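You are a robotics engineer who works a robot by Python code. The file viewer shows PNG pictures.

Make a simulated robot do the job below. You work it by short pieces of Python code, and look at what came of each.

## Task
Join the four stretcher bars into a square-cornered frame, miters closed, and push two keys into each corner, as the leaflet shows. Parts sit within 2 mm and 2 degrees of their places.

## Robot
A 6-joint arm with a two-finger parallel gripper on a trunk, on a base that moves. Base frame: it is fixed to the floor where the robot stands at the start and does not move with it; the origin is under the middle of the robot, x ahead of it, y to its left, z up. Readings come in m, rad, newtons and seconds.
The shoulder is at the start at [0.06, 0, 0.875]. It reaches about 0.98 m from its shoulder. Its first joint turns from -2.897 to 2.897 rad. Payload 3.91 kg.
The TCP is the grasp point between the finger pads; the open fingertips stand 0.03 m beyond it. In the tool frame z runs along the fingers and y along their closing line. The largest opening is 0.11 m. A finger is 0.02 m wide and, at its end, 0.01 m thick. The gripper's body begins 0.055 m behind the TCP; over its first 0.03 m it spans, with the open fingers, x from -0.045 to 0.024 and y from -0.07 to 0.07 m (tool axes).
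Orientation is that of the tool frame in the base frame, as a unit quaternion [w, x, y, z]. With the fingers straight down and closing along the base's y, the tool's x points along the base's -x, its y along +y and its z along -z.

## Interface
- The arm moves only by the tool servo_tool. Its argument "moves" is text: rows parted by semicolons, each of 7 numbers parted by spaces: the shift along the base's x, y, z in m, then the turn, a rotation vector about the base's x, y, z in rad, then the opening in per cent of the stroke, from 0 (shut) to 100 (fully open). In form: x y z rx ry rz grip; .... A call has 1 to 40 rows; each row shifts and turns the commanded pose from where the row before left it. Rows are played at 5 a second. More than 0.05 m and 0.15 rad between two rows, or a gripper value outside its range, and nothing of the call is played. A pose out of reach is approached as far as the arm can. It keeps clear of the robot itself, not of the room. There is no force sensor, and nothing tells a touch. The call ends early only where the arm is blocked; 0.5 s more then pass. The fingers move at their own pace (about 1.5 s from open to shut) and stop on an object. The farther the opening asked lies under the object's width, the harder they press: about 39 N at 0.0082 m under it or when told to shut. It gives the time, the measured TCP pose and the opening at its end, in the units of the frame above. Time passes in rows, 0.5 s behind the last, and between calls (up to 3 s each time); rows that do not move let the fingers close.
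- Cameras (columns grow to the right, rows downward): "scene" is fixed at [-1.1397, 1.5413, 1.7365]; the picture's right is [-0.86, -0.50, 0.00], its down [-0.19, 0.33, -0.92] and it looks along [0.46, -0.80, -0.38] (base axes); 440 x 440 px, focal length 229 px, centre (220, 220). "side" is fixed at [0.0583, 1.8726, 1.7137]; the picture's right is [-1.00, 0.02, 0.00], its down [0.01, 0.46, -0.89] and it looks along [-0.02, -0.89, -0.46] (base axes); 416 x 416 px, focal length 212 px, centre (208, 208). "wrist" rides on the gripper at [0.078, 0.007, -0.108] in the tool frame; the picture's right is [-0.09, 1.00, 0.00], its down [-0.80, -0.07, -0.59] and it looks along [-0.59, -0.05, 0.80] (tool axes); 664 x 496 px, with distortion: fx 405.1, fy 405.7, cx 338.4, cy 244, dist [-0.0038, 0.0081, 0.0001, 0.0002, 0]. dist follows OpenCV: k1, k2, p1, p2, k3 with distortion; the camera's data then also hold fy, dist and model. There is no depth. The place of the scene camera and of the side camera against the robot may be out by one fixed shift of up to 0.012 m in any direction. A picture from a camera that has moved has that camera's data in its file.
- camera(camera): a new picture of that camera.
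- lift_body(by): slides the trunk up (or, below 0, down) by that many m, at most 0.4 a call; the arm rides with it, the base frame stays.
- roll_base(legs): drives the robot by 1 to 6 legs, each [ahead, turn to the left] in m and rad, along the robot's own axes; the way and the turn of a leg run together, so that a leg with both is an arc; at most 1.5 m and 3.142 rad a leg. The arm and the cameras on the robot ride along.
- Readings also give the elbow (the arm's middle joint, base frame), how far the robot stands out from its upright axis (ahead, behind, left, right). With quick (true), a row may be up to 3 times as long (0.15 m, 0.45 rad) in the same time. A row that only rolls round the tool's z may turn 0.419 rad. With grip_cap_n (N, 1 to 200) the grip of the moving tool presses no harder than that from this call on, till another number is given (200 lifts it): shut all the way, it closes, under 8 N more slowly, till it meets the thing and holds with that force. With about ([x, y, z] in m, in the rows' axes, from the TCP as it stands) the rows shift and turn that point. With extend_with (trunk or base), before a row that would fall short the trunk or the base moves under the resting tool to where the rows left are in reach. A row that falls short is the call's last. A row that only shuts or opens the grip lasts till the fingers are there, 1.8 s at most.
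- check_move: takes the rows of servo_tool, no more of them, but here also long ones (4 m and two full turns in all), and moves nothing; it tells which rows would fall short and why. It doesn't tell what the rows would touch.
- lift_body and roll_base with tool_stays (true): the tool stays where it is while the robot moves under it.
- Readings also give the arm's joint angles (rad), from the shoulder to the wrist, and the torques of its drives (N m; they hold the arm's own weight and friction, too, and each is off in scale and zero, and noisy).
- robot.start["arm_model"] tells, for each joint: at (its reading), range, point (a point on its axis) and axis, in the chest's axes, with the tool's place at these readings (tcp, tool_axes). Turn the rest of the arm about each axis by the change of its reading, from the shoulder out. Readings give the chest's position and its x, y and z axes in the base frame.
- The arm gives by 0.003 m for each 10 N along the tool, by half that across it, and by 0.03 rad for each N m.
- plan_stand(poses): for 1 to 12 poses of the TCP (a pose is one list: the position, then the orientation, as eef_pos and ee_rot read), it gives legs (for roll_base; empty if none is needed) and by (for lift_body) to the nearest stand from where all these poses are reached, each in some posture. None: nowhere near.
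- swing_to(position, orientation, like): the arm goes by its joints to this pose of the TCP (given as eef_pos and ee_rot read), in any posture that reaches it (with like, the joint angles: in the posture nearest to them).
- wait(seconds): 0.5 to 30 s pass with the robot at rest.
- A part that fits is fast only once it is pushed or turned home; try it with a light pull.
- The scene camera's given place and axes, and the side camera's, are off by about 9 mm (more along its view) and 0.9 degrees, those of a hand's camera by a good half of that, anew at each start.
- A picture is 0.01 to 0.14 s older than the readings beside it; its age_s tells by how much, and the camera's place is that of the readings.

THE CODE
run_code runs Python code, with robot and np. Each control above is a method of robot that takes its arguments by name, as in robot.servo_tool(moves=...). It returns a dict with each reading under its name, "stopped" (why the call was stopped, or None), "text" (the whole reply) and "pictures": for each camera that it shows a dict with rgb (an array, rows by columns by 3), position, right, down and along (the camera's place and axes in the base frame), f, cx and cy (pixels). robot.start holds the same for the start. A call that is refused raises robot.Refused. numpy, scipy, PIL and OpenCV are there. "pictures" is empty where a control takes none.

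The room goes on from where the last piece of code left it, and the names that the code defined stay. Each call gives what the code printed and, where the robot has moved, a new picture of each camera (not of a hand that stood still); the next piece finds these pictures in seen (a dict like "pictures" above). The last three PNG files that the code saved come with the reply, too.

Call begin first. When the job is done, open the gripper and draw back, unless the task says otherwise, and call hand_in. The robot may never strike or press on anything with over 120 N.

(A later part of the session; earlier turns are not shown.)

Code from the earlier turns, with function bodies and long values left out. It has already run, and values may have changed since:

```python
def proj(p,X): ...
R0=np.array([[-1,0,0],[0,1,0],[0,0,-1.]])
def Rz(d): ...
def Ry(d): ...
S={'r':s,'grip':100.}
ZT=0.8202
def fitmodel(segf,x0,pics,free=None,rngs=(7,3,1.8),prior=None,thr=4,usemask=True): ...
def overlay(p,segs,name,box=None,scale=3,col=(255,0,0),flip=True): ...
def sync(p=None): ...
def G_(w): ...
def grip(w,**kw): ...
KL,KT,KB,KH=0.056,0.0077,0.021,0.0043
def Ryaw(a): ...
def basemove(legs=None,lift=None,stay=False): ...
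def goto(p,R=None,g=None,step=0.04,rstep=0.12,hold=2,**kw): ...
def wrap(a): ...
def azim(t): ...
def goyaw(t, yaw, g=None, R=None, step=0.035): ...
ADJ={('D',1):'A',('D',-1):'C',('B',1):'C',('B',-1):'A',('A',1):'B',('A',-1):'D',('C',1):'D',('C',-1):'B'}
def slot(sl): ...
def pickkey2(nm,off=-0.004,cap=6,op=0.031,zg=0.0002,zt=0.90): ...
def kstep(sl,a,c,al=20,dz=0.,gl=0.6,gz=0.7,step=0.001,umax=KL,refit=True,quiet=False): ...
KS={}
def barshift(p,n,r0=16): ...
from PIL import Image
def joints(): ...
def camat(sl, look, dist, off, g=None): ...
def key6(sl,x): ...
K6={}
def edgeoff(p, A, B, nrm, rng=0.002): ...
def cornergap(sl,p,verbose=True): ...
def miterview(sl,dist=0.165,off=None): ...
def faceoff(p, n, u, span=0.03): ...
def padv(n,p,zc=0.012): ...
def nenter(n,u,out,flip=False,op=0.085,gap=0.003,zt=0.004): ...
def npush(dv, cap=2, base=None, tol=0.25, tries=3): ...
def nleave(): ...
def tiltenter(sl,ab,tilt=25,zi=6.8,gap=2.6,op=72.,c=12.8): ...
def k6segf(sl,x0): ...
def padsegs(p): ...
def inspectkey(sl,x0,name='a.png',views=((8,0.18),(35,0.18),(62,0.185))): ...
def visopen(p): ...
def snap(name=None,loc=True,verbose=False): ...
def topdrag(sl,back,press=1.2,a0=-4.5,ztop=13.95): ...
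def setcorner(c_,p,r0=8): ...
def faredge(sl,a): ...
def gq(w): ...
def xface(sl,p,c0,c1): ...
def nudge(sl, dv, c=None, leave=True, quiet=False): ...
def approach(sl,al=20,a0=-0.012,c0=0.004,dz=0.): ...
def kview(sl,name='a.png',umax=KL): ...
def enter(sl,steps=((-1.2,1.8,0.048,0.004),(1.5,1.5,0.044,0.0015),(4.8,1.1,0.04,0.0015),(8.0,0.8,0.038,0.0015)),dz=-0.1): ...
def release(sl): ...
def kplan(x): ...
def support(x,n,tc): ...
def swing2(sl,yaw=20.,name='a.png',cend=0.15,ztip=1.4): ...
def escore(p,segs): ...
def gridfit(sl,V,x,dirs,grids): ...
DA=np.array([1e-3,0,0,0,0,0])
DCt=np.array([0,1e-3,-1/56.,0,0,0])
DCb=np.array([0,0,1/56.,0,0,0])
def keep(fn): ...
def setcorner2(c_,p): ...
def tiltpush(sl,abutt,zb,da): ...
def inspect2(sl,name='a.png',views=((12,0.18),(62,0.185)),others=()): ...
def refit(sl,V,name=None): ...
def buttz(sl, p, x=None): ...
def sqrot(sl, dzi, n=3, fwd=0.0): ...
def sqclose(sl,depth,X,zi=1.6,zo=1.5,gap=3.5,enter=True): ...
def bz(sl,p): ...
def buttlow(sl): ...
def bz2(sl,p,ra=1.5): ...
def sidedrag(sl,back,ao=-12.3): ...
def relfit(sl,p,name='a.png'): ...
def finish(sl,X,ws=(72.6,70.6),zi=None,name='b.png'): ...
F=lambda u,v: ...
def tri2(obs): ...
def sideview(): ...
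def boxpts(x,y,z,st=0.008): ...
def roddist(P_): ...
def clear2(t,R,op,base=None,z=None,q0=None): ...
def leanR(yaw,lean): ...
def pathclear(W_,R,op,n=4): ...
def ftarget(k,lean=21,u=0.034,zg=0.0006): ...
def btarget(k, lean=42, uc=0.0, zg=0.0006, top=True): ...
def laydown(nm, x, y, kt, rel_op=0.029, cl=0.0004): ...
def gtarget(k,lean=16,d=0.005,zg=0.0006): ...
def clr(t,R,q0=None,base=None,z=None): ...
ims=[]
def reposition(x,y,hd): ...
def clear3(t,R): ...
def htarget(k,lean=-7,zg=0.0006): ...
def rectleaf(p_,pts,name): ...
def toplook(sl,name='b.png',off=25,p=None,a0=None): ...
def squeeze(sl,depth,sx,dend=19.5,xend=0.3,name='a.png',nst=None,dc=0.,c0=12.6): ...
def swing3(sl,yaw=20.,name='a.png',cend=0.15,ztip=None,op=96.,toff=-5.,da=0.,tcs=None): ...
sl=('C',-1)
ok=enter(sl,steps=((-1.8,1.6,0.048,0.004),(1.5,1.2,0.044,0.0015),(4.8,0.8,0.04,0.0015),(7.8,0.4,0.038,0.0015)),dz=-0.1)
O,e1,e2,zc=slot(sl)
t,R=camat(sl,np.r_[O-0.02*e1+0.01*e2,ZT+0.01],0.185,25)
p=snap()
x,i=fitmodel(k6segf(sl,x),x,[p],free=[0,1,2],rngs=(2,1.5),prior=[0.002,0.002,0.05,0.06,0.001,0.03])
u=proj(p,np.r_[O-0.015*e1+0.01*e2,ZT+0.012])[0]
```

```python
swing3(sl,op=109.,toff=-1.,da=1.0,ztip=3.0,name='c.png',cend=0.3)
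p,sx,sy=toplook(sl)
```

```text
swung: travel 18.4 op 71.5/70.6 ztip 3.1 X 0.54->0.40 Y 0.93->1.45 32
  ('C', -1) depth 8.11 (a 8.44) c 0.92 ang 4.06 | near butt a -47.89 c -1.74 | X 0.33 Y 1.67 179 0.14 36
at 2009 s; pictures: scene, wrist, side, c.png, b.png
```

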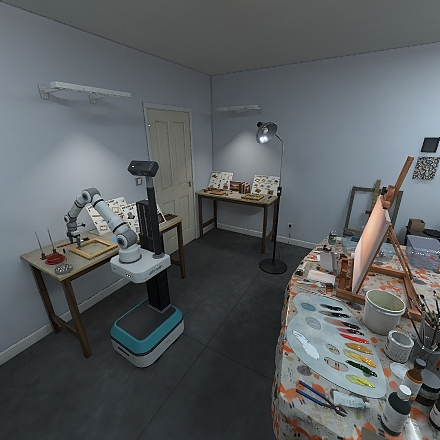

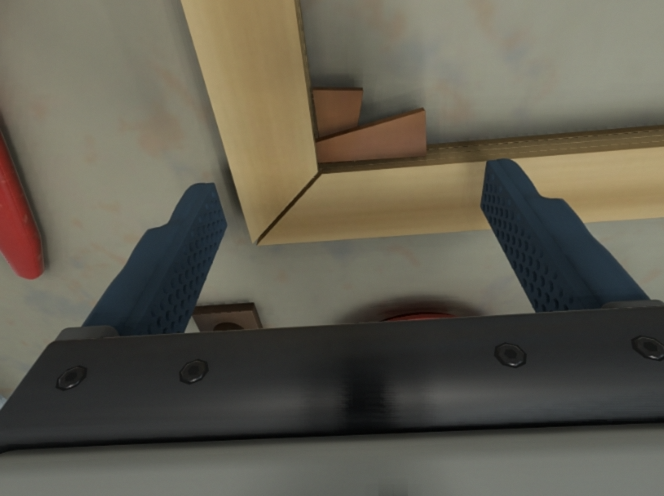

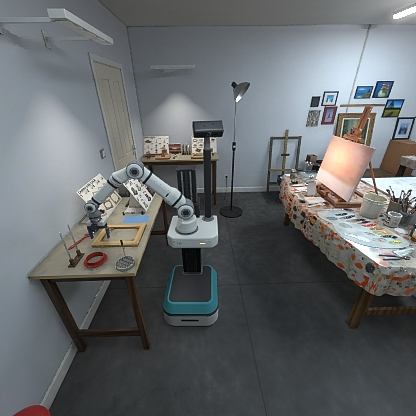

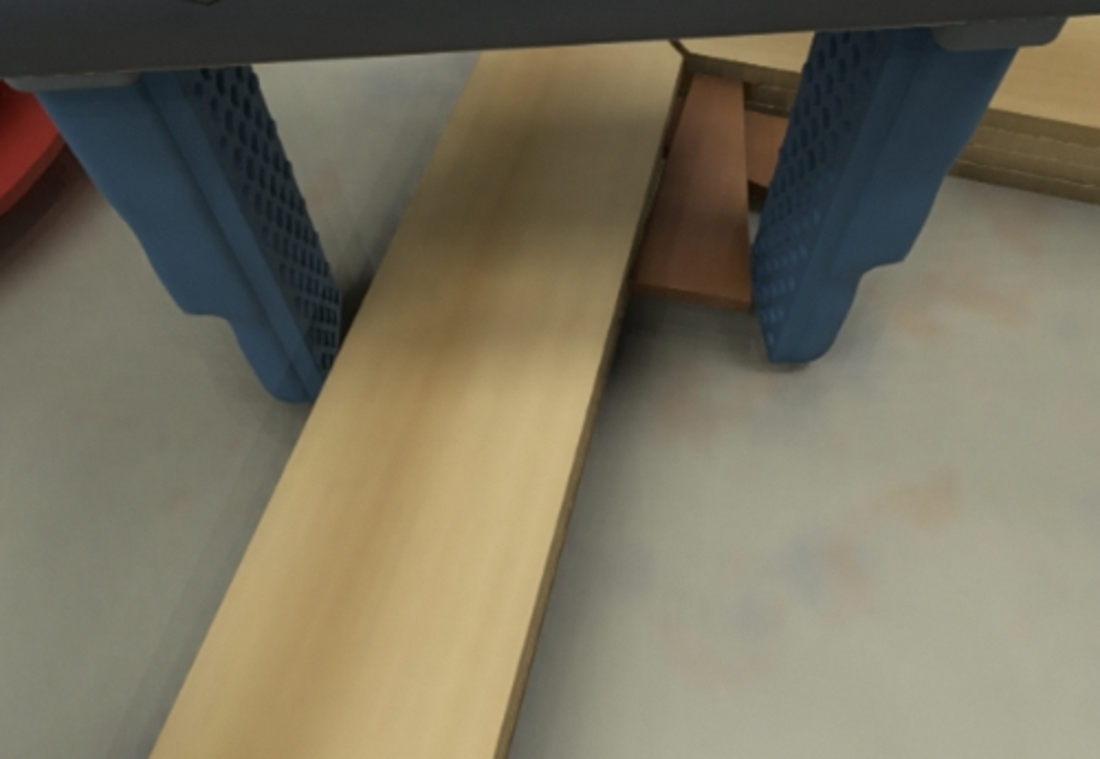

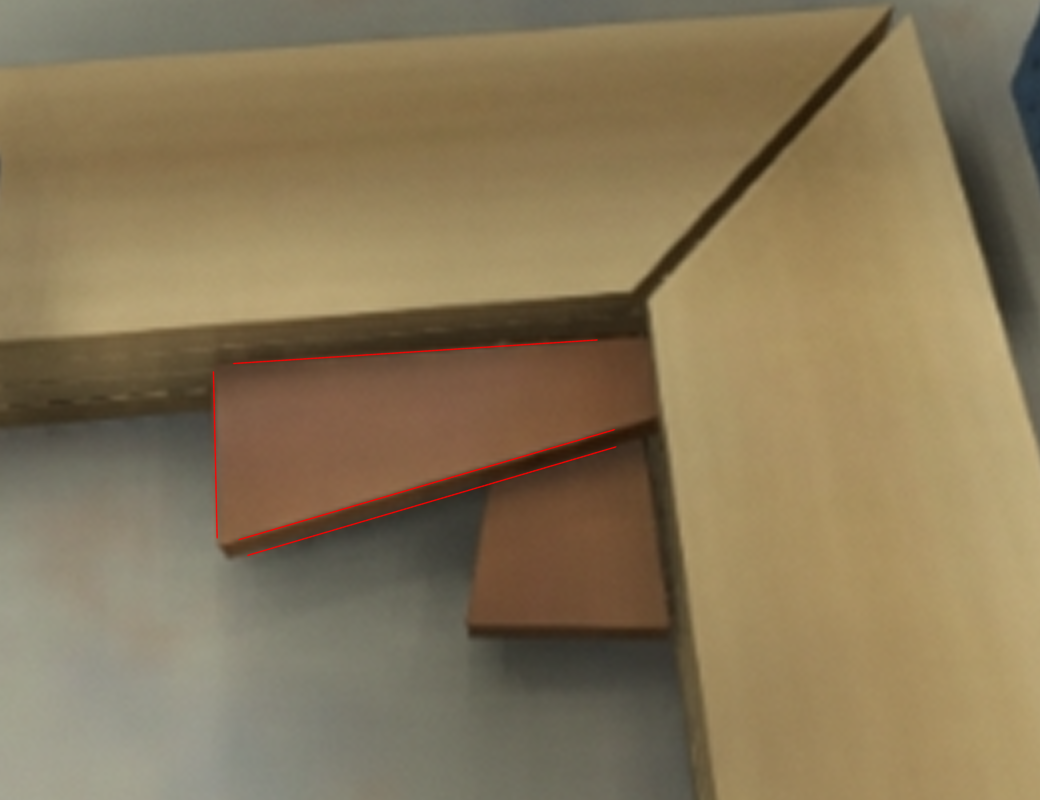

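```python
p=nudge(('B',1),-1.0)
p,sx,sy=toplook(sl)
```

```text
nudge ('B', 1) want -0.86 at the finger, moved -1.05; op 87.4/87.2 27
  ('C', -1) depth 7.93 (a 8.32) c 1.56 ang 4.51 | near butt a -48.02 c -0.67 | X 0.39 Y 0.83 172 0.14 35
at 2020 s; pictures: scene, wrist, side, b.png
```

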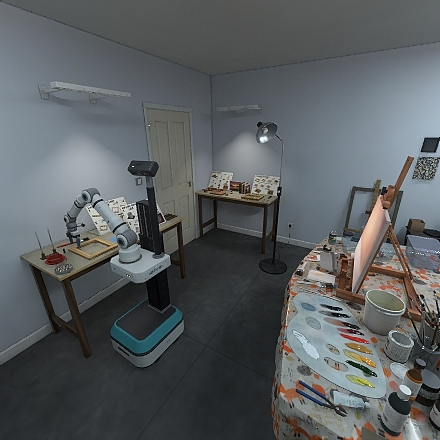

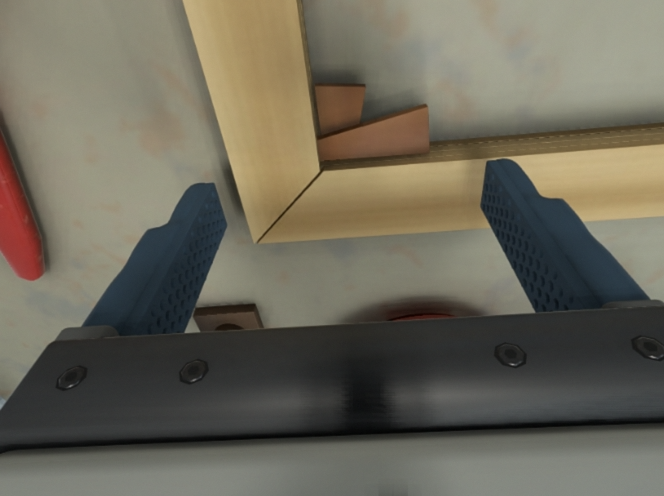

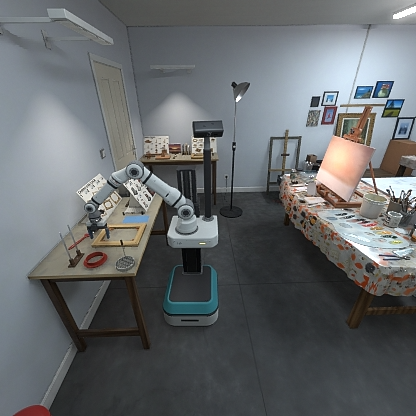

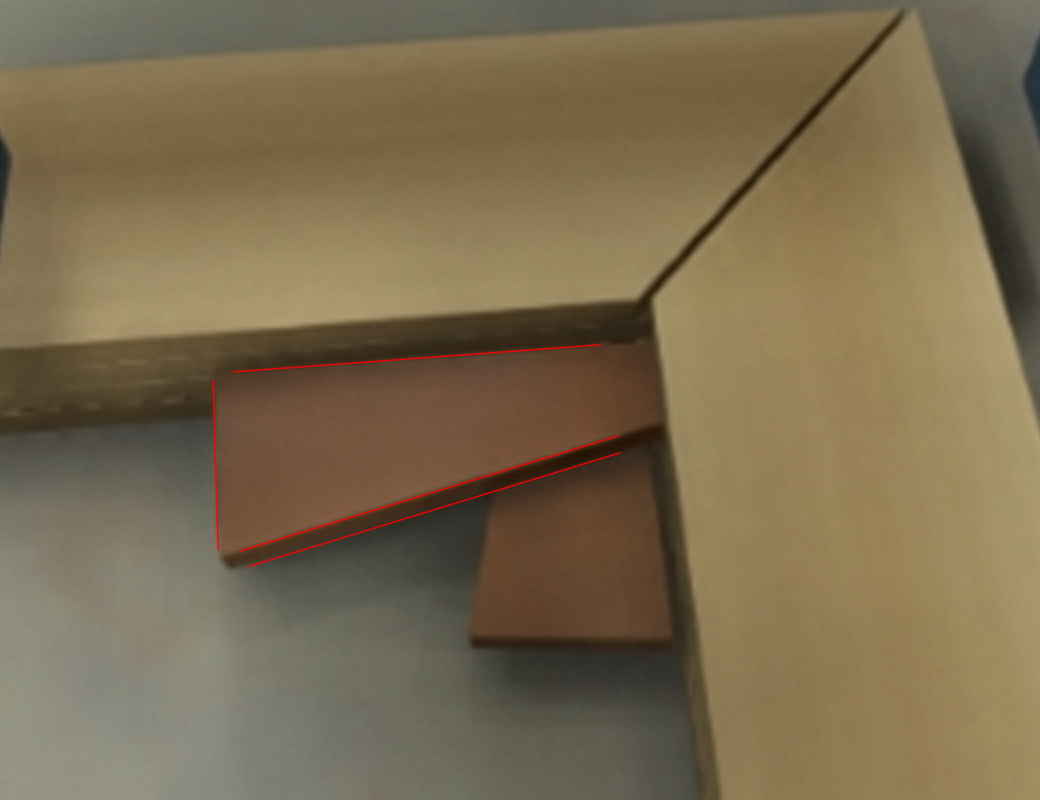

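```python
sync()
squeeze(sl,7.95,sx,dend=20,xend=-0.2,dc=0.0,nst=3,c0=12.0)
p,sx,sy=toplook(sl)
```

```text
inner a -47.7 c 12.0 z 4.1 | outer a 38.3 c 12.1 z 6.6 | op 86.0 X -0.09
   inner a -44.5 c 11.7 z 3.7 | outer a 38.4 c 11.7 z 6.2 | op 82.9 X 0.01
   inner a -39.5 c 12.4 z 6.4 | outer a 39.5 c 12.5 z 7.9 | op 79.0 X 0.15
   inner a -36.9 c 12.2 z 6.9 | outer a 37.2 c 12.3 z 6.7 | op 74.1 X -1.00
  ('C', -1) depth 21.72 (a 20.71) c -1.08 ang 6.82 | near butt a -35.69 c -1.04 | X -1.02 Y 1.25 140 0.18 41
at 2033 s; pictures: scene, wrist, side, a.png, b.png
```

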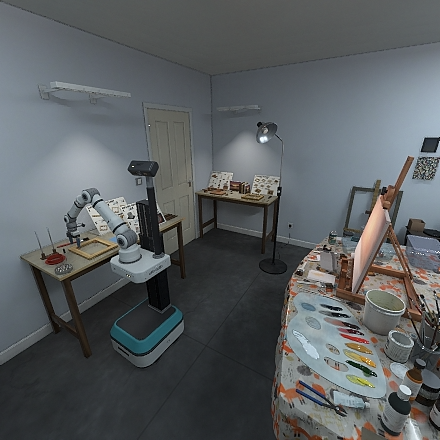

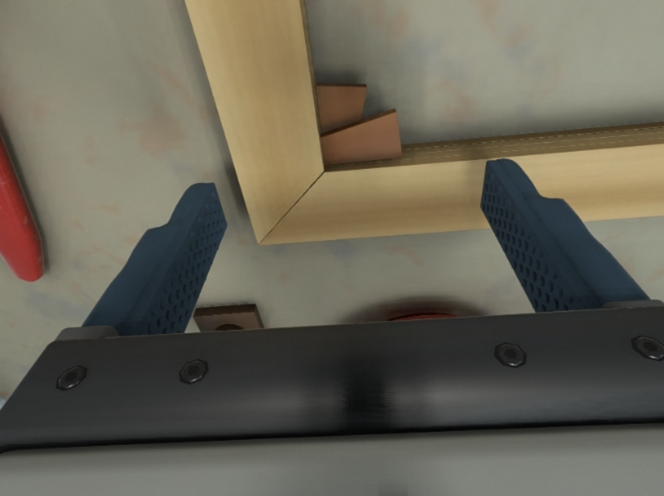

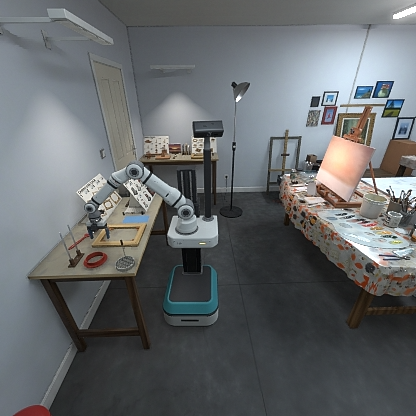

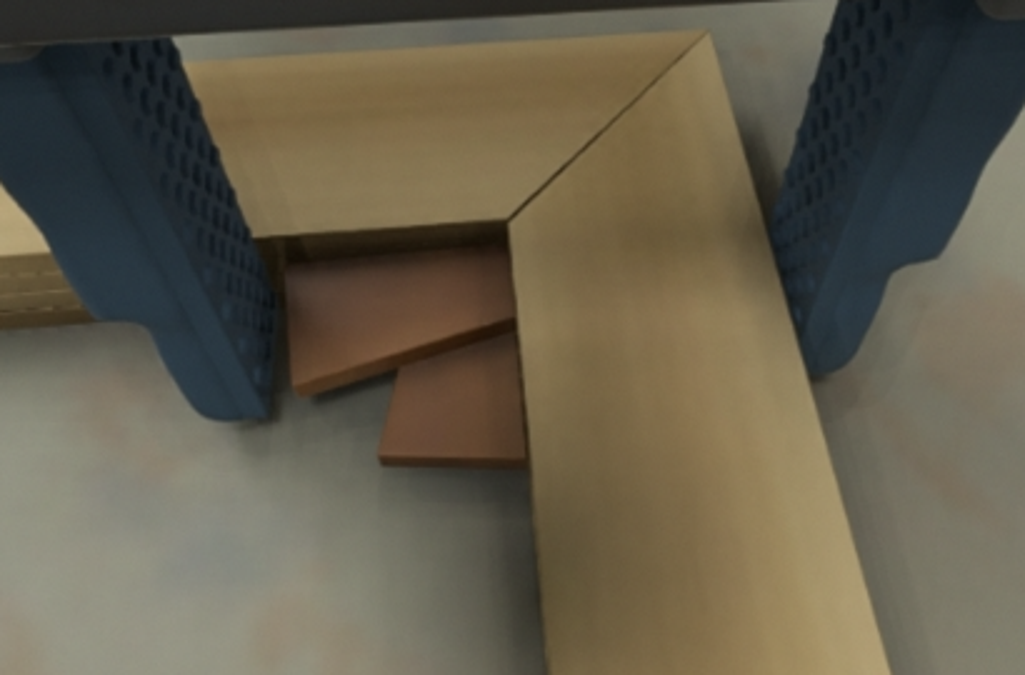

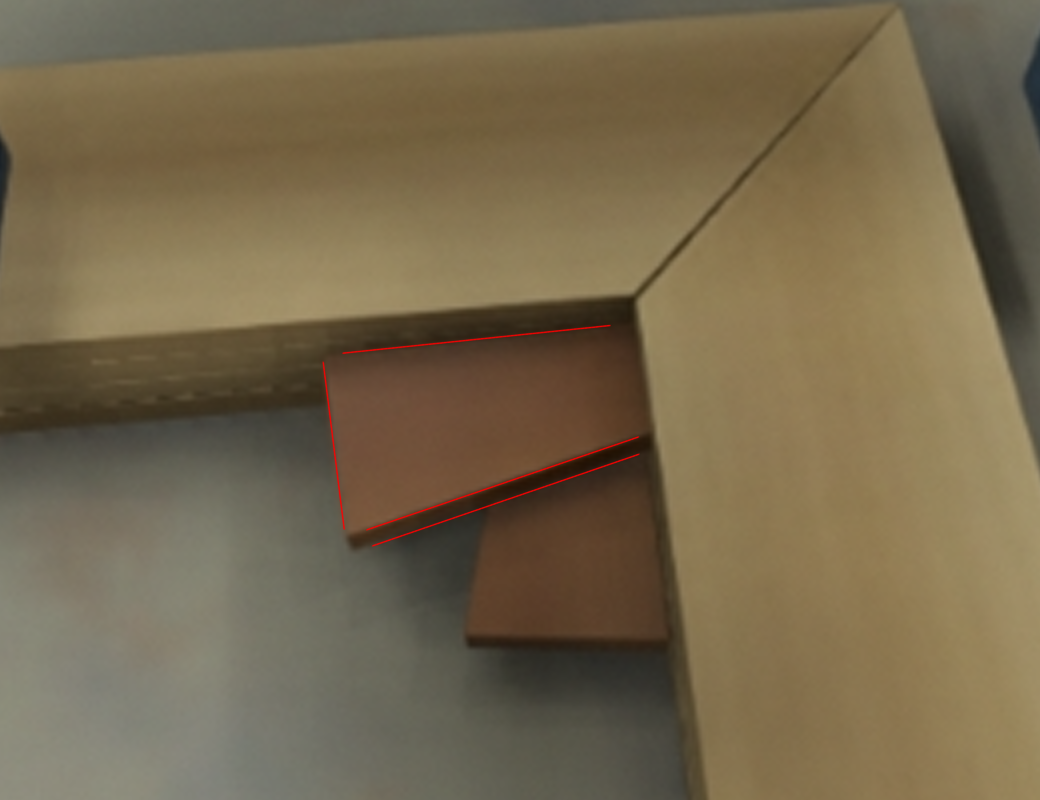

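```python
finish(sl,-0.6)
V=inspect2(sl,views=((20,0.185),(62,0.185)))
```

```text
open  inner a -40.6 c 12.5 z 5.5 | outer a 44.2 c 12.6 z 5.1 | op 84.8
  shut  inner a -34.7 c 12.4 z 5.4 | outer a 38.3 c 12.5 z 5.6 | op 73.0 X -0.87 Y 1.35
  shut  inner a -33.6 c 12.5 z 4.9 | outer a 37.5 c 12.6 z 5.2 | op 71.1 X -0.83 Y 1.32
('C', -1) X in/out -0.15 -0.35  Y in/out 0.22 -0.06 line [0.03 0.06 0.02] gap [0.68 0.58 0.63] => C out by 0.40, B out by 0.49
  X [-0.29, -0.06] Y [0.22, 0.82] [40, 36]
('C', -1) tip a 23.42 c 0.98 ang 6.08 droop 1.96 dz -0.38 roll 0.09 | near butt a -32.97 c 0.29 170 0.09 sd [0.05 0.18 4.42 4.26 0.08 2.82]
at 2045 s; pictures: scene, wrist, side, b.png, a.png
```

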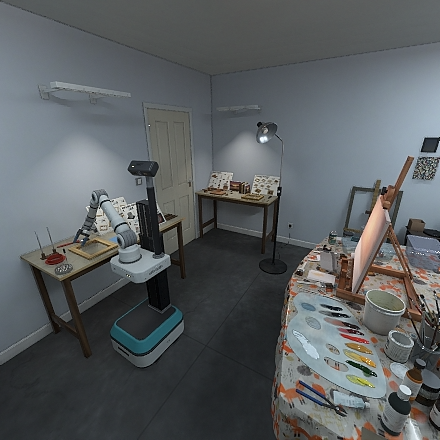

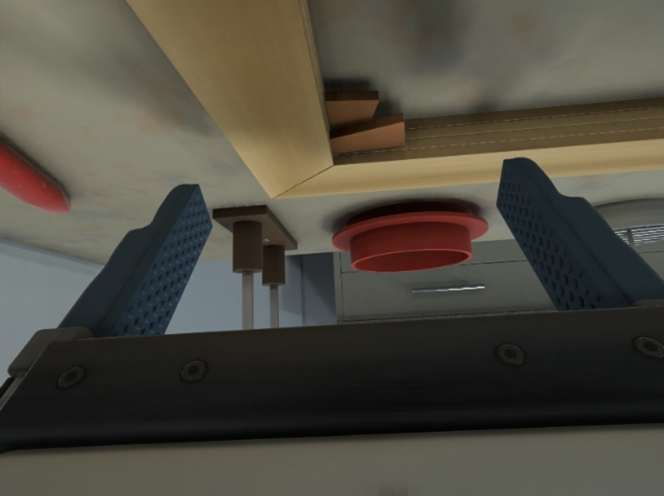

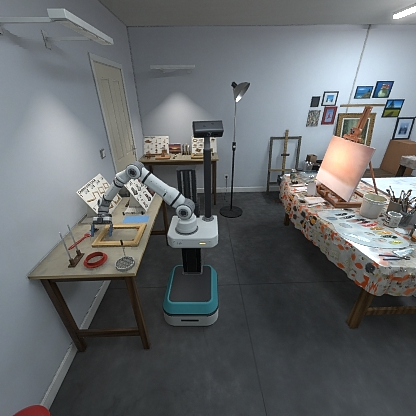

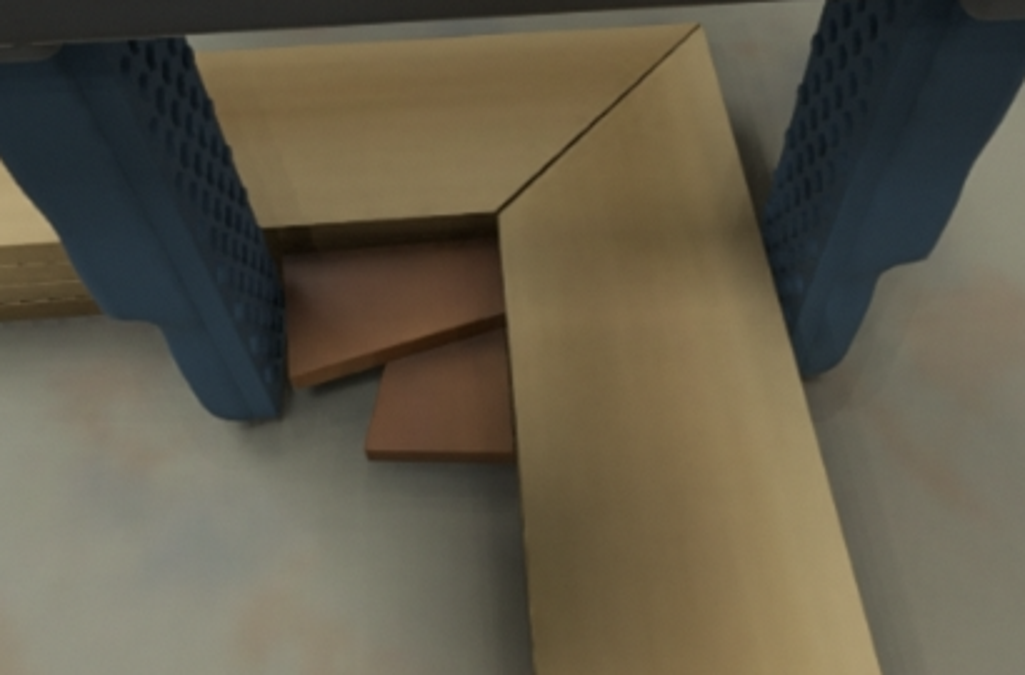

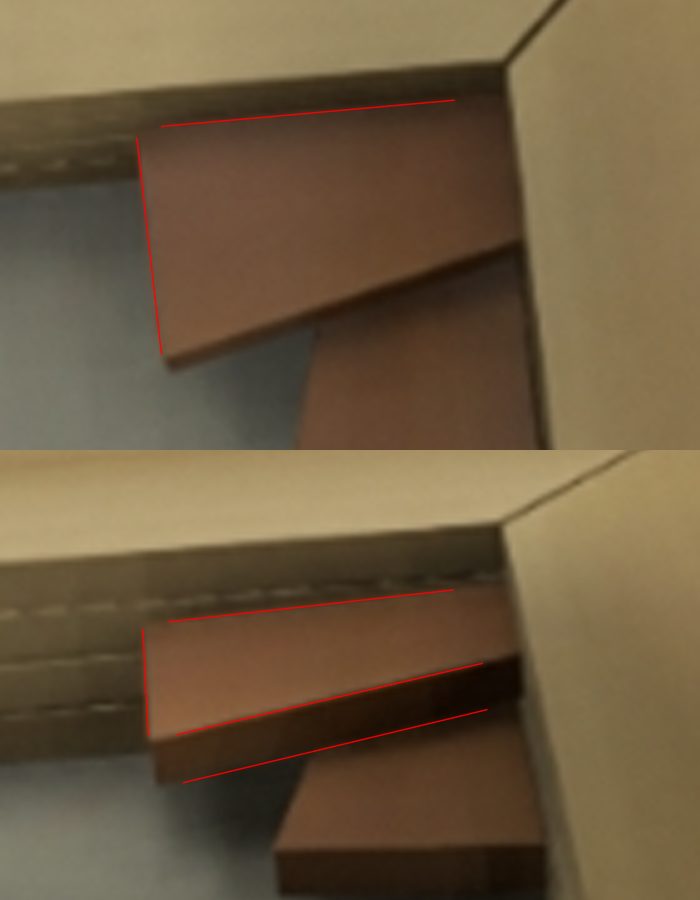

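```python
VV={('C',-1):V}
for s_,nm in((('B',1),'a.png'),(('B',-1),'b.png')):
    VV[s_]=inspect2(s_,nm,views=((20 if s_==('B',1) else 14,0.185),(62,0.185)))
ims=[np.array(Image.open(n)) for n in('a.png','b.png')]
for s_,nm in((('D',1),'a.png'),(('D',-1),'b.png')):
    VV[s_]=inspect2(s_,nm,views=((14,0.185),(62,0.185)))
ims2=[np.array(Image.open(n)) for n in('a.png','b.png')]
Image.fromarray(np.hstack(ims)).save('a.png');Image.fromarray(np.hstack(ims2)).save('b.png')
```

```text
!! out of reach, approached as far as the arm can: row 6 (row 6: the arm can't take that pose from this posture; short by 0.006 m and 0.087 rad)
Traceback (most recent call last):
  File "code239", line 3, in <module>
    VV[s_]=inspect2(s_,nm,views=((20 if s_==('B',1) else 14,0.185),(62,0.185)))
           ~~~~~~~~^^^^^^^^^^^^^^^^^^^^^^^^^^^^^^^^^^^^^^^^^^^^^^^^^^^^^^^^^^^^
  File "code144", line 31, in inspect2
    else: goto(t,R,g=100,step=0.02)
          ~~~~^^^^^^^^^^^^^^^^^^^^^
  File "code38", line 7, in goto
    return play(rows,**kw)
  File "code28", line 11, in play
    S['cp'],S['cR']=cur(); raise RuntimeError('move cut short: '+r['text'])
                           ^^^^^^^^^^^^^^^^^^^^^^^^^^^^^^^^^^^^^^^^^^^^^^^^
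RuntimeError: move cut short: clock: 2050.8
eef_pos: [0.7388, 0.6805, 0.8882]
ee_rot: [0.252, 0.001, 0.968, -0.002]
opening: 0.1098
joint angles: [1.381, 0.508, 0.0, 2.07, -0.925, 0.098, 1.059]
joint torques: [-0.38, -13.1, -0.35, -7.33, -0.01, -0.26, -0.06]
elbow: [0.4125, 0.6465, 1.3577]
out of reach, approached as far as the arm can: row 6 (row 6: the arm can't take that pose from this posture; short by 0.006 m and 0.087 rad)
joints allow a turn about the tool's z of: [2.094, -4.189]
trunk travel left (down, up): [-0.453, 0.157]
robot x, y, heading: [0.1866, 0.5523, 1.53]
stands out: [0.26, 0.26, 0.263, 0.575]
chest position: [0.1851, 0.5505, 1.0277]
chest axes: [[0.0359, 0.9994, 0.0], [-0.9994, 0.0359, 0.0], [0.0, 0.0, 1.0]]
at 2051 s; pictures: scene, wrist, side
```

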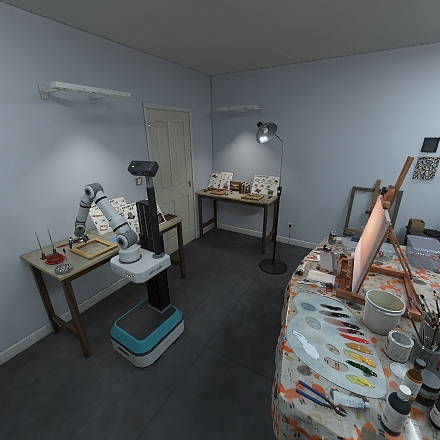

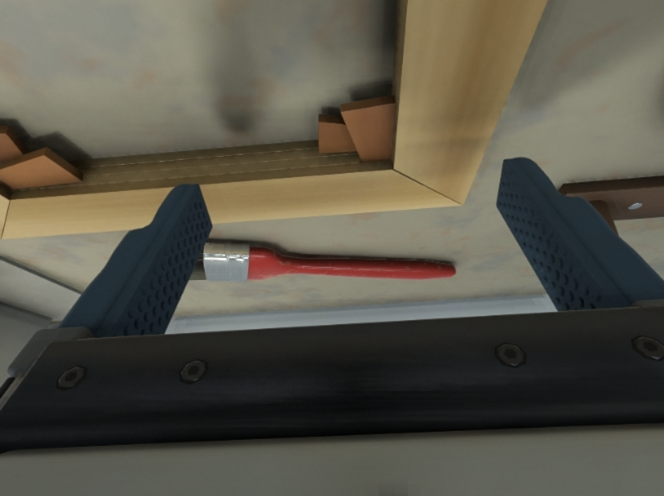

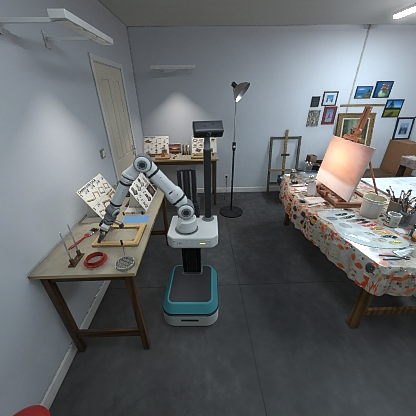

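```python
sync();goto([0.745,0.68,0.93],Ryaw(0.),step=0.012,rstep=0.07)
goto([0.66,0.70,1.12],step=0.03)
p=basemove(legs=[[-0.24,0.0]]);print(S['r']['robot x, y, heading'],p['t'],p['nm'])
goto([0.66,0.60,1.0],step=0.03);p=sync()
for s_,nm in((('B',1),'a.png'),(('B',-1),'b.png')):
    VV[s_]=inspect2(s_,nm,views=((20 if s_==('B',1) else 14,0.185),(62,0.185)))
ims=[np.array(Image.open(n)) for n in('a.png','b.png')]
for s_,nm in((('D',1),'a.png'),(('D',-1),'b.png')):
    VV[s_]=inspect2(s_,nm,views=((14,0.185),(62,0.185)))
ims2=[np.array(Image.open(n)) for n in('a.png','b.png')]
Image.fromarray(np.hstack(ims)).save('a.png');Image.fromarray(np.hstack(ims2)).save('b.png')
```

```text
[0.1745, 0.3046, 1.537] [0.6524 0.4528 1.1204] 309
('B', 1) X in/out -0.02 -0.38  Y in/out 0.14 -0.05 line [-0.05 -0.13 -0.17] gap [0.62 0.53 0.58] => B out by 0.57, C out by 0.25
  X [-0.1, -0.16] Y [-0.02, 0.17] [70, 21]
('B', 1) tip a 23.44 c -0.11 ang 6.17 droop 2.00 dz -0.95 roll -0.07 | near butt a -32.95 c -0.71 94 0.15 sd [ 0.08  0.31  6.24 13.03  0.33  4.3 ]
('B', -1) X in/out 0.29 0.28  Y in/out 0.20 0.07 line [-0.37 -0.3  -0.23] gap [1.   0.95 1.15] => B out by 1.15, A out by 0.31
  X [0.19, 0.36] Y [0.12, 0.41] [20, 11]
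('B', -1) tip a 25.32 c -0.03 ang 6.76 droop 1.85 dz -0.56 roll 0.17 | near butt a -31.08 c -0.04 169 0.07 sd [0.05 0.17 4.05 4.26 0.08 2.71]
('D', 1) X in/out -0.11 -0.22  Y in/out 0.15 0.16 line [-0.28 -0.33 -0.44] gap [0.72 0.54 0.43] => D out by 0.89, A out by -0.10
  X [-0.24, -0.23] Y [0.12, 0.51] [26, 24]
('D', 1) tip a 23.58 c 0.04 ang 7.21 droop 1.42 dz -0.61 roll 0.52 | near butt a -32.82 c 0.47 100 0.08 sd [ 0.06  0.28  6.03 10.92  0.26  4.18]
('D', -1) X in/out 0.27 0.22  Y in/out 0.16 -0.05 line [-0.51 -0.45 -0.43] gap [0.47 0.42 0.38] => D out by 0.95, C out by -0.36
  X [0.17, 0.17] Y [0.01, 0.07] [68, 30]
('D', -1) tip a 23.08 c 1.02 ang 5.43 droop 2.55 dz -0.53 roll 0.24 | near butt a -33.29 c -0.30 170 0.2 sd [0.06 0.27 6.32 5.01 0.1  3.01]
at 2085 s; pictures: scene, wrist, side, a.png, b.png
```

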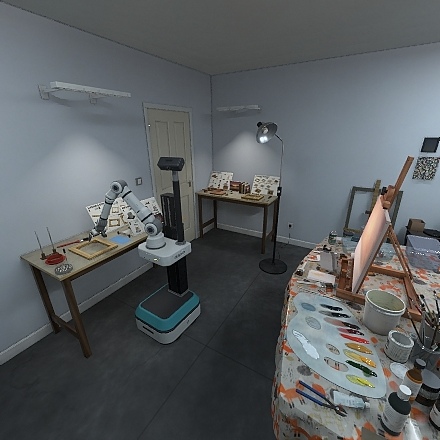

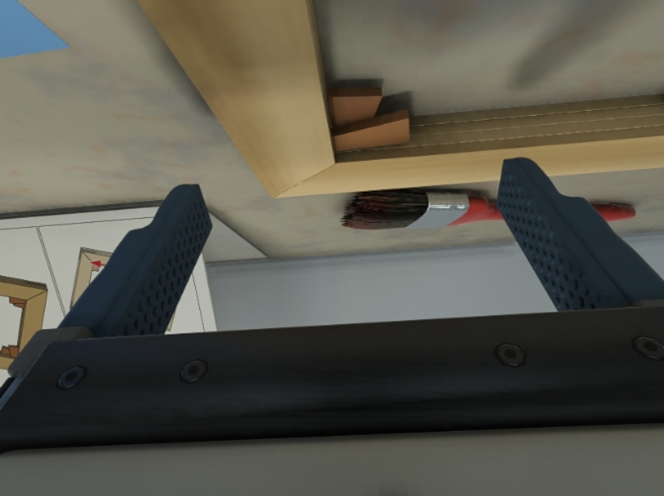

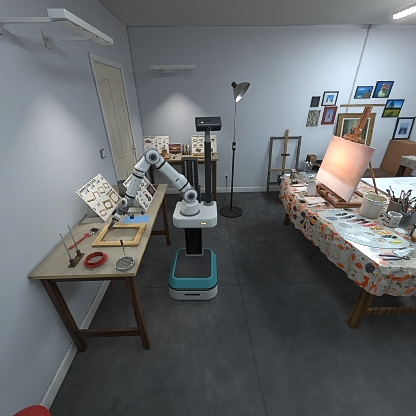

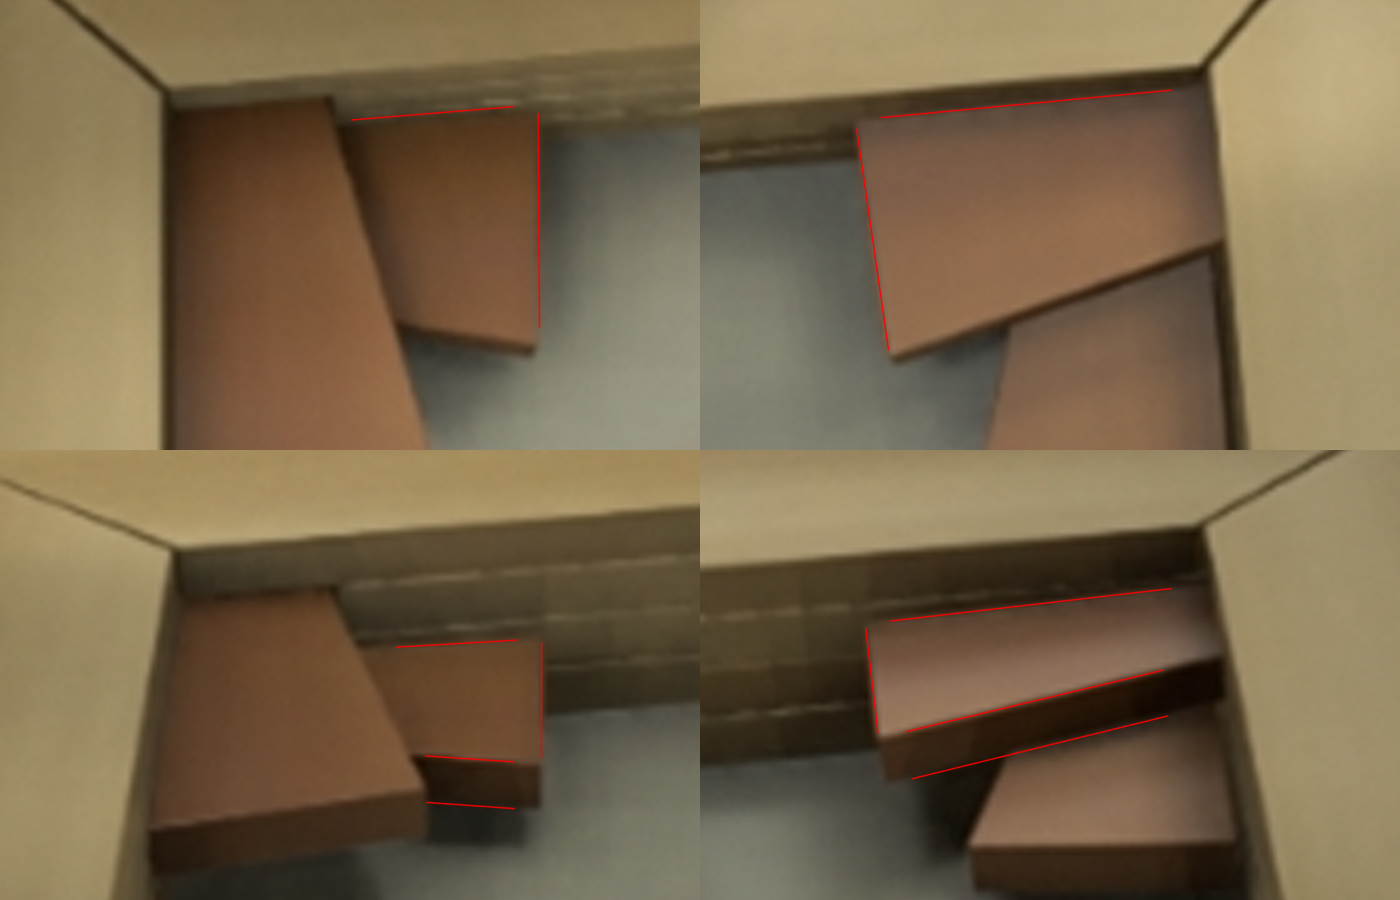

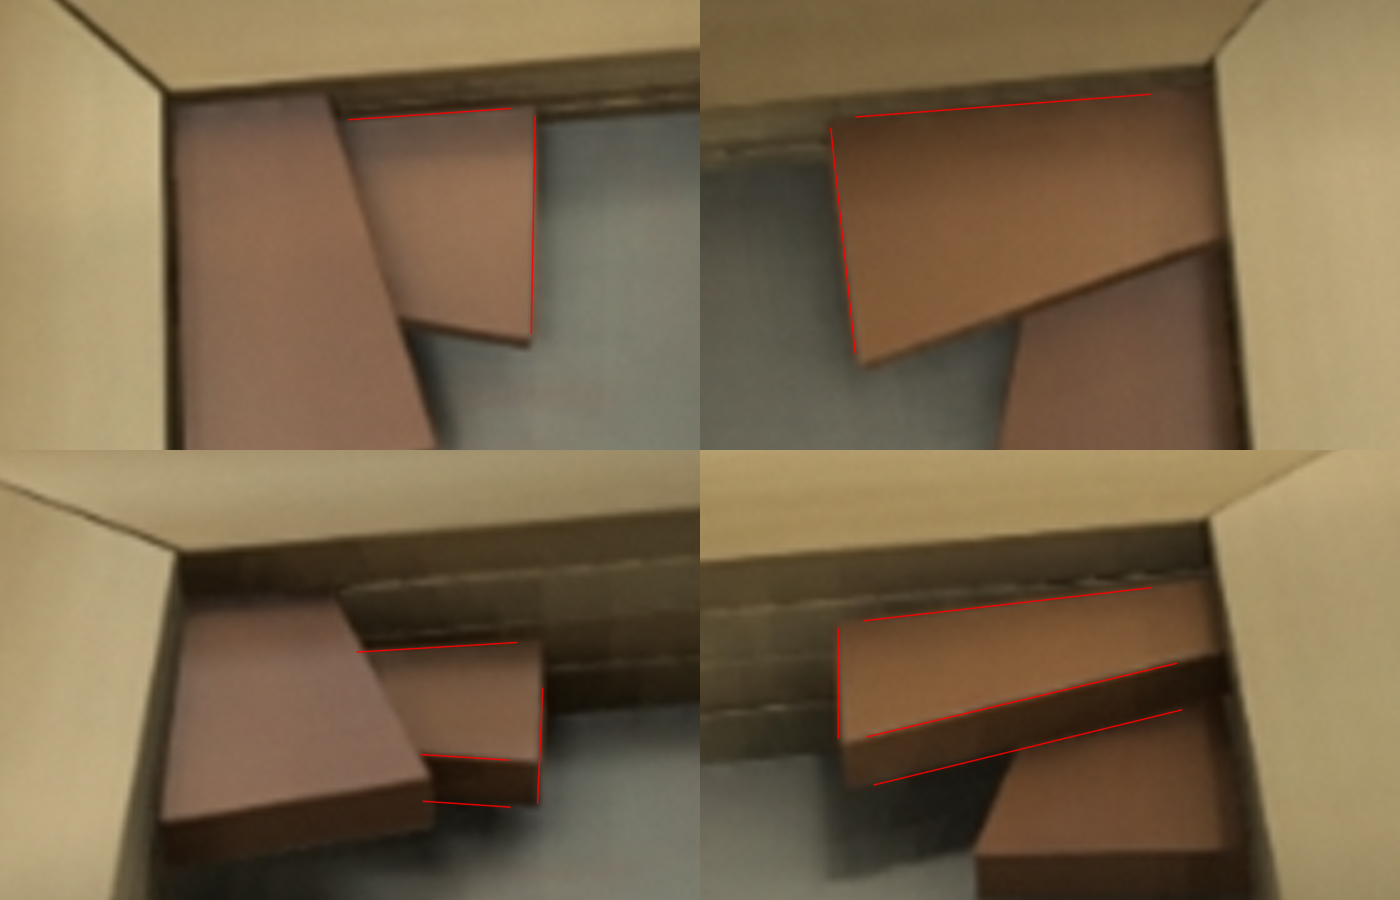

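```python
print(KL,KB,KT,KH)
CK={'DC':(('D',-1),('C',1)),'BC':(('C',-1),('B',1)),'BA':(('B',-1),('A',1)),'DA':(('A',-1),('D',1))}   # (upper, lower)
def nadirpose(cn,dyaw,h=0.182):
    sl=CK[cn][0];O,e1,e2,zc=slot(sl);cam=np.r_[O-0.009*e1+0.009*e2,ZT+h]
    yaw=(90 if cn[0]=='D' else -90)+dyaw;R=Rz(yaw)@Ry(19)@R0
    return cam-R@np.array([0.078,0.007,-0.108]),R,np.radians(yaw)
for cn in CK:
    for dy in(-25,25):
        t,R,yw=nadirpose(cn,dy);print(cn,dy,'tip %.0f'%(((t+R[:,2]*0.03)[2]-ZT)*1e3),clear2(t,R,0.1,q0=[1.2,0.6,0,1.8,0,0.7,wrap(azim(t)-yw)]))
```

```text
0.056 0.021 0.0077 0.0043
DC -25 tip 26 e 0.0000 q [ 1.15  0.96  0.    1.14 -0.23  1.29 -0.65] rods w6 136 | wall body 193 | table body 92
DC 25 tip 26 e 0.0000 q [ 1.09  0.78  0.    1.52 -0.43  0.89 -1.28] rods w6 164 | wall fing 246 | table body 92
BC -25 tip 26 e 0.0000 q [1.12 0.73 0.   1.62 0.41 0.58 2.1 ] rods cam 114 | wall fing 259 | table body 92
BC 25 tip 26 e 0.0000 q [1.19 0.91 0.   1.26 0.39 1.04 1.28] rods cam 110 | wall body 205 | table body 92
BA -25 tip 26 e 0.0000 q [0.91 0.42 0.   2.24 0.7  0.25 1.97] rods cam 274 | wall fing 469 | table body 92
BA 25 tip 26 e 0.0000 q [1.03 0.53 0.   2.02 0.57 0.65 1.18] rods body 256 | wall body 416 | table body 92
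DA -25 tip 26 e 0.0000 q [ 0.99  0.58  0.    1.93 -0.23  0.93 -0.43] rods w6 249 | wall body 402 | table body 92
DA 25 tip 26 e 0.0000 q [ 0.87  0.46  0.    2.16 -0.53  0.67 -0.9 ] rods body 311 | wall fing 456 | table body 92
at 2085 s; pictures: none, as the robot has not moved
```

```python
ND={}
def nadir(cn):
    ps=[];goto([S['cp'][0],S['cp'][1],max(S['cp'][2],0.91)],step=0.012,hold=0)
    for j,dy in enumerate((-32,-15,14) if cn[0]=='D' else(5,20,36)):
        t,R,yw=nadirpose(cn,dy,0.191)
        if j==0: goyaw(t+[0,0,0.02],yw,g=100,R=R);sync()
        goto(t,R,g=100,step=0.015);ps.append(snap())
    ND[cn]=ps;return ps
GAPV=0.83
def topsegs(sl,x0):
    O,e1,e2,zc=slot(sl);lo=sl[1]>0;top,_=key6(sl,x0);A_=(top[:,:2]-O)@e1*1e3
    f0=(A_[1]-(-21.5 if lo else -2.5))/(A_[1]-A_[2])
    def sf(x,p):
        t_,_=key6(sl,x);L_=[]
        for fa,fb in zip(np.linspace(f0,0.985,(3 if lo else 7))[:-1],np.linspace(f0,0.985,(3 if lo else 7))[1:]): L_.append((t_[1]+(t_[2]-t_[1])*fa,t_[1]+(t_[2]-t_[1])*fb))
        for fa,fb in((0.05,0.32),(0.32,0.59),(0.59,0.86)): L_.append((t_[2]+(t_[3]-t_[2])*fa,t_[2]+(t_[3]-t_[2])*fb))
        return L_
    return sf
def localoff(sl,p):
    O,e1,e2,zc=slot(sl)
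    return edgeoff(p,O+0.036*e2,O+0.056*e2,e1),edgeoff(p,O-0.036*e1,O-0.056*e1,-e2)
RES={}
def fitnadir(cn,name=None,verbose=True):
    ps=ND[cn];ims=[]
    for sl in CK[cn]:
        rows=[]
        for p in ps:
            x=K6[sl].copy();x[1]=0.0002;x[2]=np.radians(6.6);x[3]=GAPV/(x[0]*1e3+0.8);x[4]=-0.00042;x[5]=0
            best=max(((escore(p,topsegs(sl,x)(x+DA_*da+DC_*dc,p)),da,dc) for da in np.arange(-2,2.1,0.25) for dc in np.arange(-1.2,1.3,0.3)));x=x+DA_*best[1]+DC_*best[2]
            x,i=fitmodel(topsegs(sl,x),x,[p],free=[0,1,2],rngs=(1.5,1.2),prior=[0.004,0.004,0.1,1,1,1],usemask=False)
            sx,sy=localoff(sl,p);P_=kplan(x);rows.append([x[0]*1e3-sx,np.degrees(x[2])-6.75,P_[3,1]+sy,x[1]*1e3+sy,sx,sy,i['n'],i['med'],x[0],x[1],x[2]])
        r=np.array(rows);m=r.mean(0);RES[sl]=m[:4]
        x=K6[sl].copy();x[:3]=m[8:11];x[3]=GAPV/(x[0]*1e3+0.8);x[4]=-0.00042;x[5]=0;K6[sl]=x;KS[sl]=x[:4].copy()
        if verbose: print(cn,sl,'depth %.2f yaw %+.2f butt gap %.2f tip gap %.2f | X %.2f Y %.2f |'%tuple(m[:6]),'d',r[:,0].round(2),'yaw',r[:,1].round(2),r[:,6],r[:,7])
    g=np.array([cornergap(CK[cn][0],p,False) for p in ps]);sl=CK[cn][0];RES[cn]=dict(zip((sl[0],ADJ[sl]),g.mean(0)))
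    if verbose: print('   miter: %s out %.2f, %s out %.2f'%(sl[0],g[:,0].mean(),ADJ[sl],g[:,1].mean()),g.round(2).tolist())
    p=ps[1];O,e1,e2,zc=slot(sl);u=proj(p,np.r_[O-0.008*e1+0.008*e2,ZT+0.012])[0]
    return overlay(p,sum([topsegs(s_,K6[s_])(K6[s_],p) for s_ in CK[cn]],[]),name,box=(int(u[0]-85),int(u[1]-85),int(u[0]+85),int(u[1]+85)),scale=4)
DA_=np.array([0.001,0,0,0,0,0]);DC_=np.array([0,0.001,0,0,0,0])
def survey(cns=('DC','DA','BA','BC'),name='a.png'):
    for cn in cns: nadir(cn)
    ims=[fitnadir(cn) for cn in cns]
    Image.fromarray(np.hstack(ims) if len(ims)<4 else np.vstack([np.hstack(ims[:2]),np.hstack(ims[2:])])).save(name)
survey()
```

```text
Traceback (most recent call last):
  File "code23", line 9, in snap
    if loc: localize(p,verbose)
            ~~~~~~~~^^^^^^^^^^^
  File "code67", line 38, in localize
    _loc(p,verbose); return dense(p,verbose)
    ~~~~^^^^^^^^^^^
  File "code20", line 30, in localize
    c,ok,_=tablemap(p)
           ~~~~~~~~^^^
  File "code20", line 8, in tablemap
    sg=np.clip(0.5*RES/(h/405*1.2),0.01,3)
               ~~~^~~~
TypeError: unsupported operand type(s) for *: 'float' and 'dict'
at 2089 s; pictures: scene, wrist, side
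```

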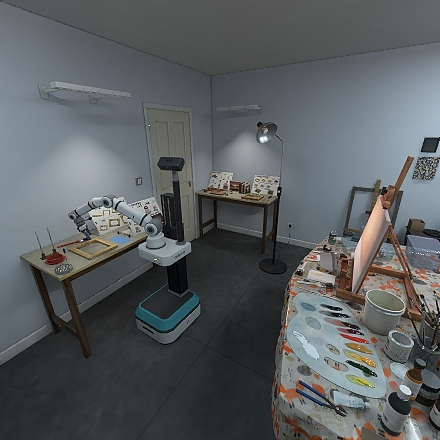

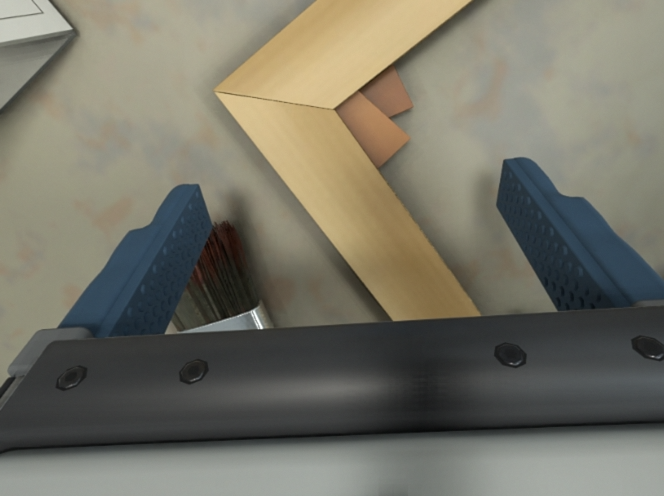

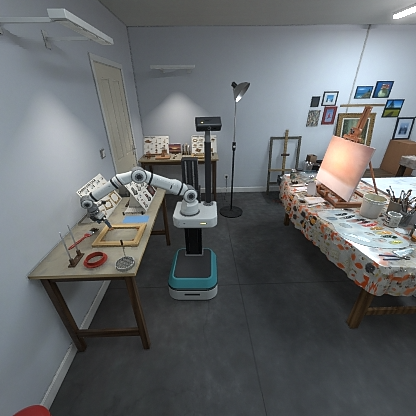

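```python
import types,dis
used={}
def names(co):
    s={i.argval for i in dis.get_instructions(co) if i.opname=='LOAD_GLOBAL'}
    for c in co.co_consts:
        if isinstance(c,types.CodeType): s|=names(c)
    return s
for n_,f_ in list(globals().items()):
    if isinstance(f_,types.FunctionType) and f_.__globals__ is globals():
        for g_ in names(f_.__code__):
            if g_ in globals() and not callable(globals()[g_]) and not isinstance(globals()[g_],types.ModuleType): used.setdefault(g_,[]).append(n_)
for g_,v_ in used.items():
    o_=globals()[g_];print(g_,type(o_).__name__,getattr(o_,'shape',o_ if isinstance(o_,(int,float)) else ''),v_[:5])
```

```text
sc int 4 ['T']
sd dict  ['T']
S dict  ['upd', 'cur', 'play', 'goto', 'st']
robot Robot <function Robot.__getattr__.<locals>.call at 0x7f52d405ed40> ['play', 'basemove', '_snap', 'sideview', 'reposition']
R0 ndarray (3, 3) ['st', 'ksegf', 'Ryaw', 'intool', 'toworld']
mask ndarray (496, 664) ['ortho']
P list  ['mosaic', 'resid', 'resid2']
J list  ['fk_chest', 'ik', 'jac', 'rep', 'force']
AM dict  ['fk_chest']
HI ndarray (6,) ['ik']
LO ndarray (6,) ['ik']
X1 float 1.07 ['tablemap', 'rc2w', 'dense']
RES dict  ['tablemap', 'rc2w', 'prepmap', 'dense', 'fitnadir']
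Y1 float 0.98 ['tablemap', 'rc2w', 'dense']
ZT float 0.8202 ['tablemap', 'rc2w', 'barT', 'T_', 'keycorners']
Y0 float 0.28 ['tablemap']
X0 float 0.46 ['tablemap']
MN list  ['resid', 'resid2']
tn ndarray (3,) ['toolmeas', 'resid2']
Cn ndarray (3, 3) ['toolmeas', 'resid2']
TT ndarray (3,) ['setpose', 'gmask', 'dense', '_loc']
CT ndarray (3, 3) ['setpose', 'gmask', 'dense', '_loc']
MAP dict  ['addmap', 'prepmap', 'dense', '_loc']
p0 dict  ['rep', 'step']
cum ndarray (3,) ['step']
KV ndarray (4, 2) ['ksegf']
KL float 0.056 ['ksegf', 'keyat', 'keyin', 'toolfor', 'keynow']
KH float 0.0043 ['ksegf', 'kflat', 'placekey', 'pickkey', 'pickkey2']
ZC float 0.8502 ['placekey', 'pickkey', 'straddle', 'trueup', 'gripat']
KEY dict  ['placekey', 'pickkey', 'pickkey2', 'laydown']
BAR dict  ['fitbar', 'holdbar', 'barat', 'jerr', 'slidebar']
YO float 0.0004 ['gripat', 'pickkey2', 'pushpose', 'swing', 'sqpose']
DN ndarray (173, 332, 3) ['dense']
K6 dict  ['bz', 'fit6', 'fit3', 'faredge', 'release']
ADJ dict  ['slot', 'kstep', 'hidden', 'meas', 'cornerlook']
KT float 0.0077 ['keyat', 'keyin', 'slotkey', 'dr', 'key6']
KB float 0.021 ['keyin', 'slotkey', 'key6', 'kplan']
KS dict  ['hidden', 'fitslotkey', 'skinfo', 'sks', 'meas']
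NB dict  ['recentre', 'frameinfo', 'corners', 'setcorner', 'setcorner2']
MV dict  ['corners']
PICS dict  ['_snap']
DCt ndarray (6,) ['toplook', 'refit']
DA ndarray (6,) ['toplook', 'refit', 'buttz']
DCb ndarray (6,) ['toplook', 'refit']
DB ndarray (6,) ['refit', 'buttz', 'bz2']
DZ ndarray (6,) ['refit']
RODS list  ['roddist']
HANDP dict  ['clear2', 'clear3']
CK dict  ['nadirpose', 'fitnadir']
ND dict  ['nadir', 'fitnadir']
DC_ ndarray (6,) ['fitnadir']
GAPV float 0.83 ['fitnadir']
DA_ ndarray (6,) ['fitnadir']
at 2089 s; pictures: none, as the robot has not moved
```

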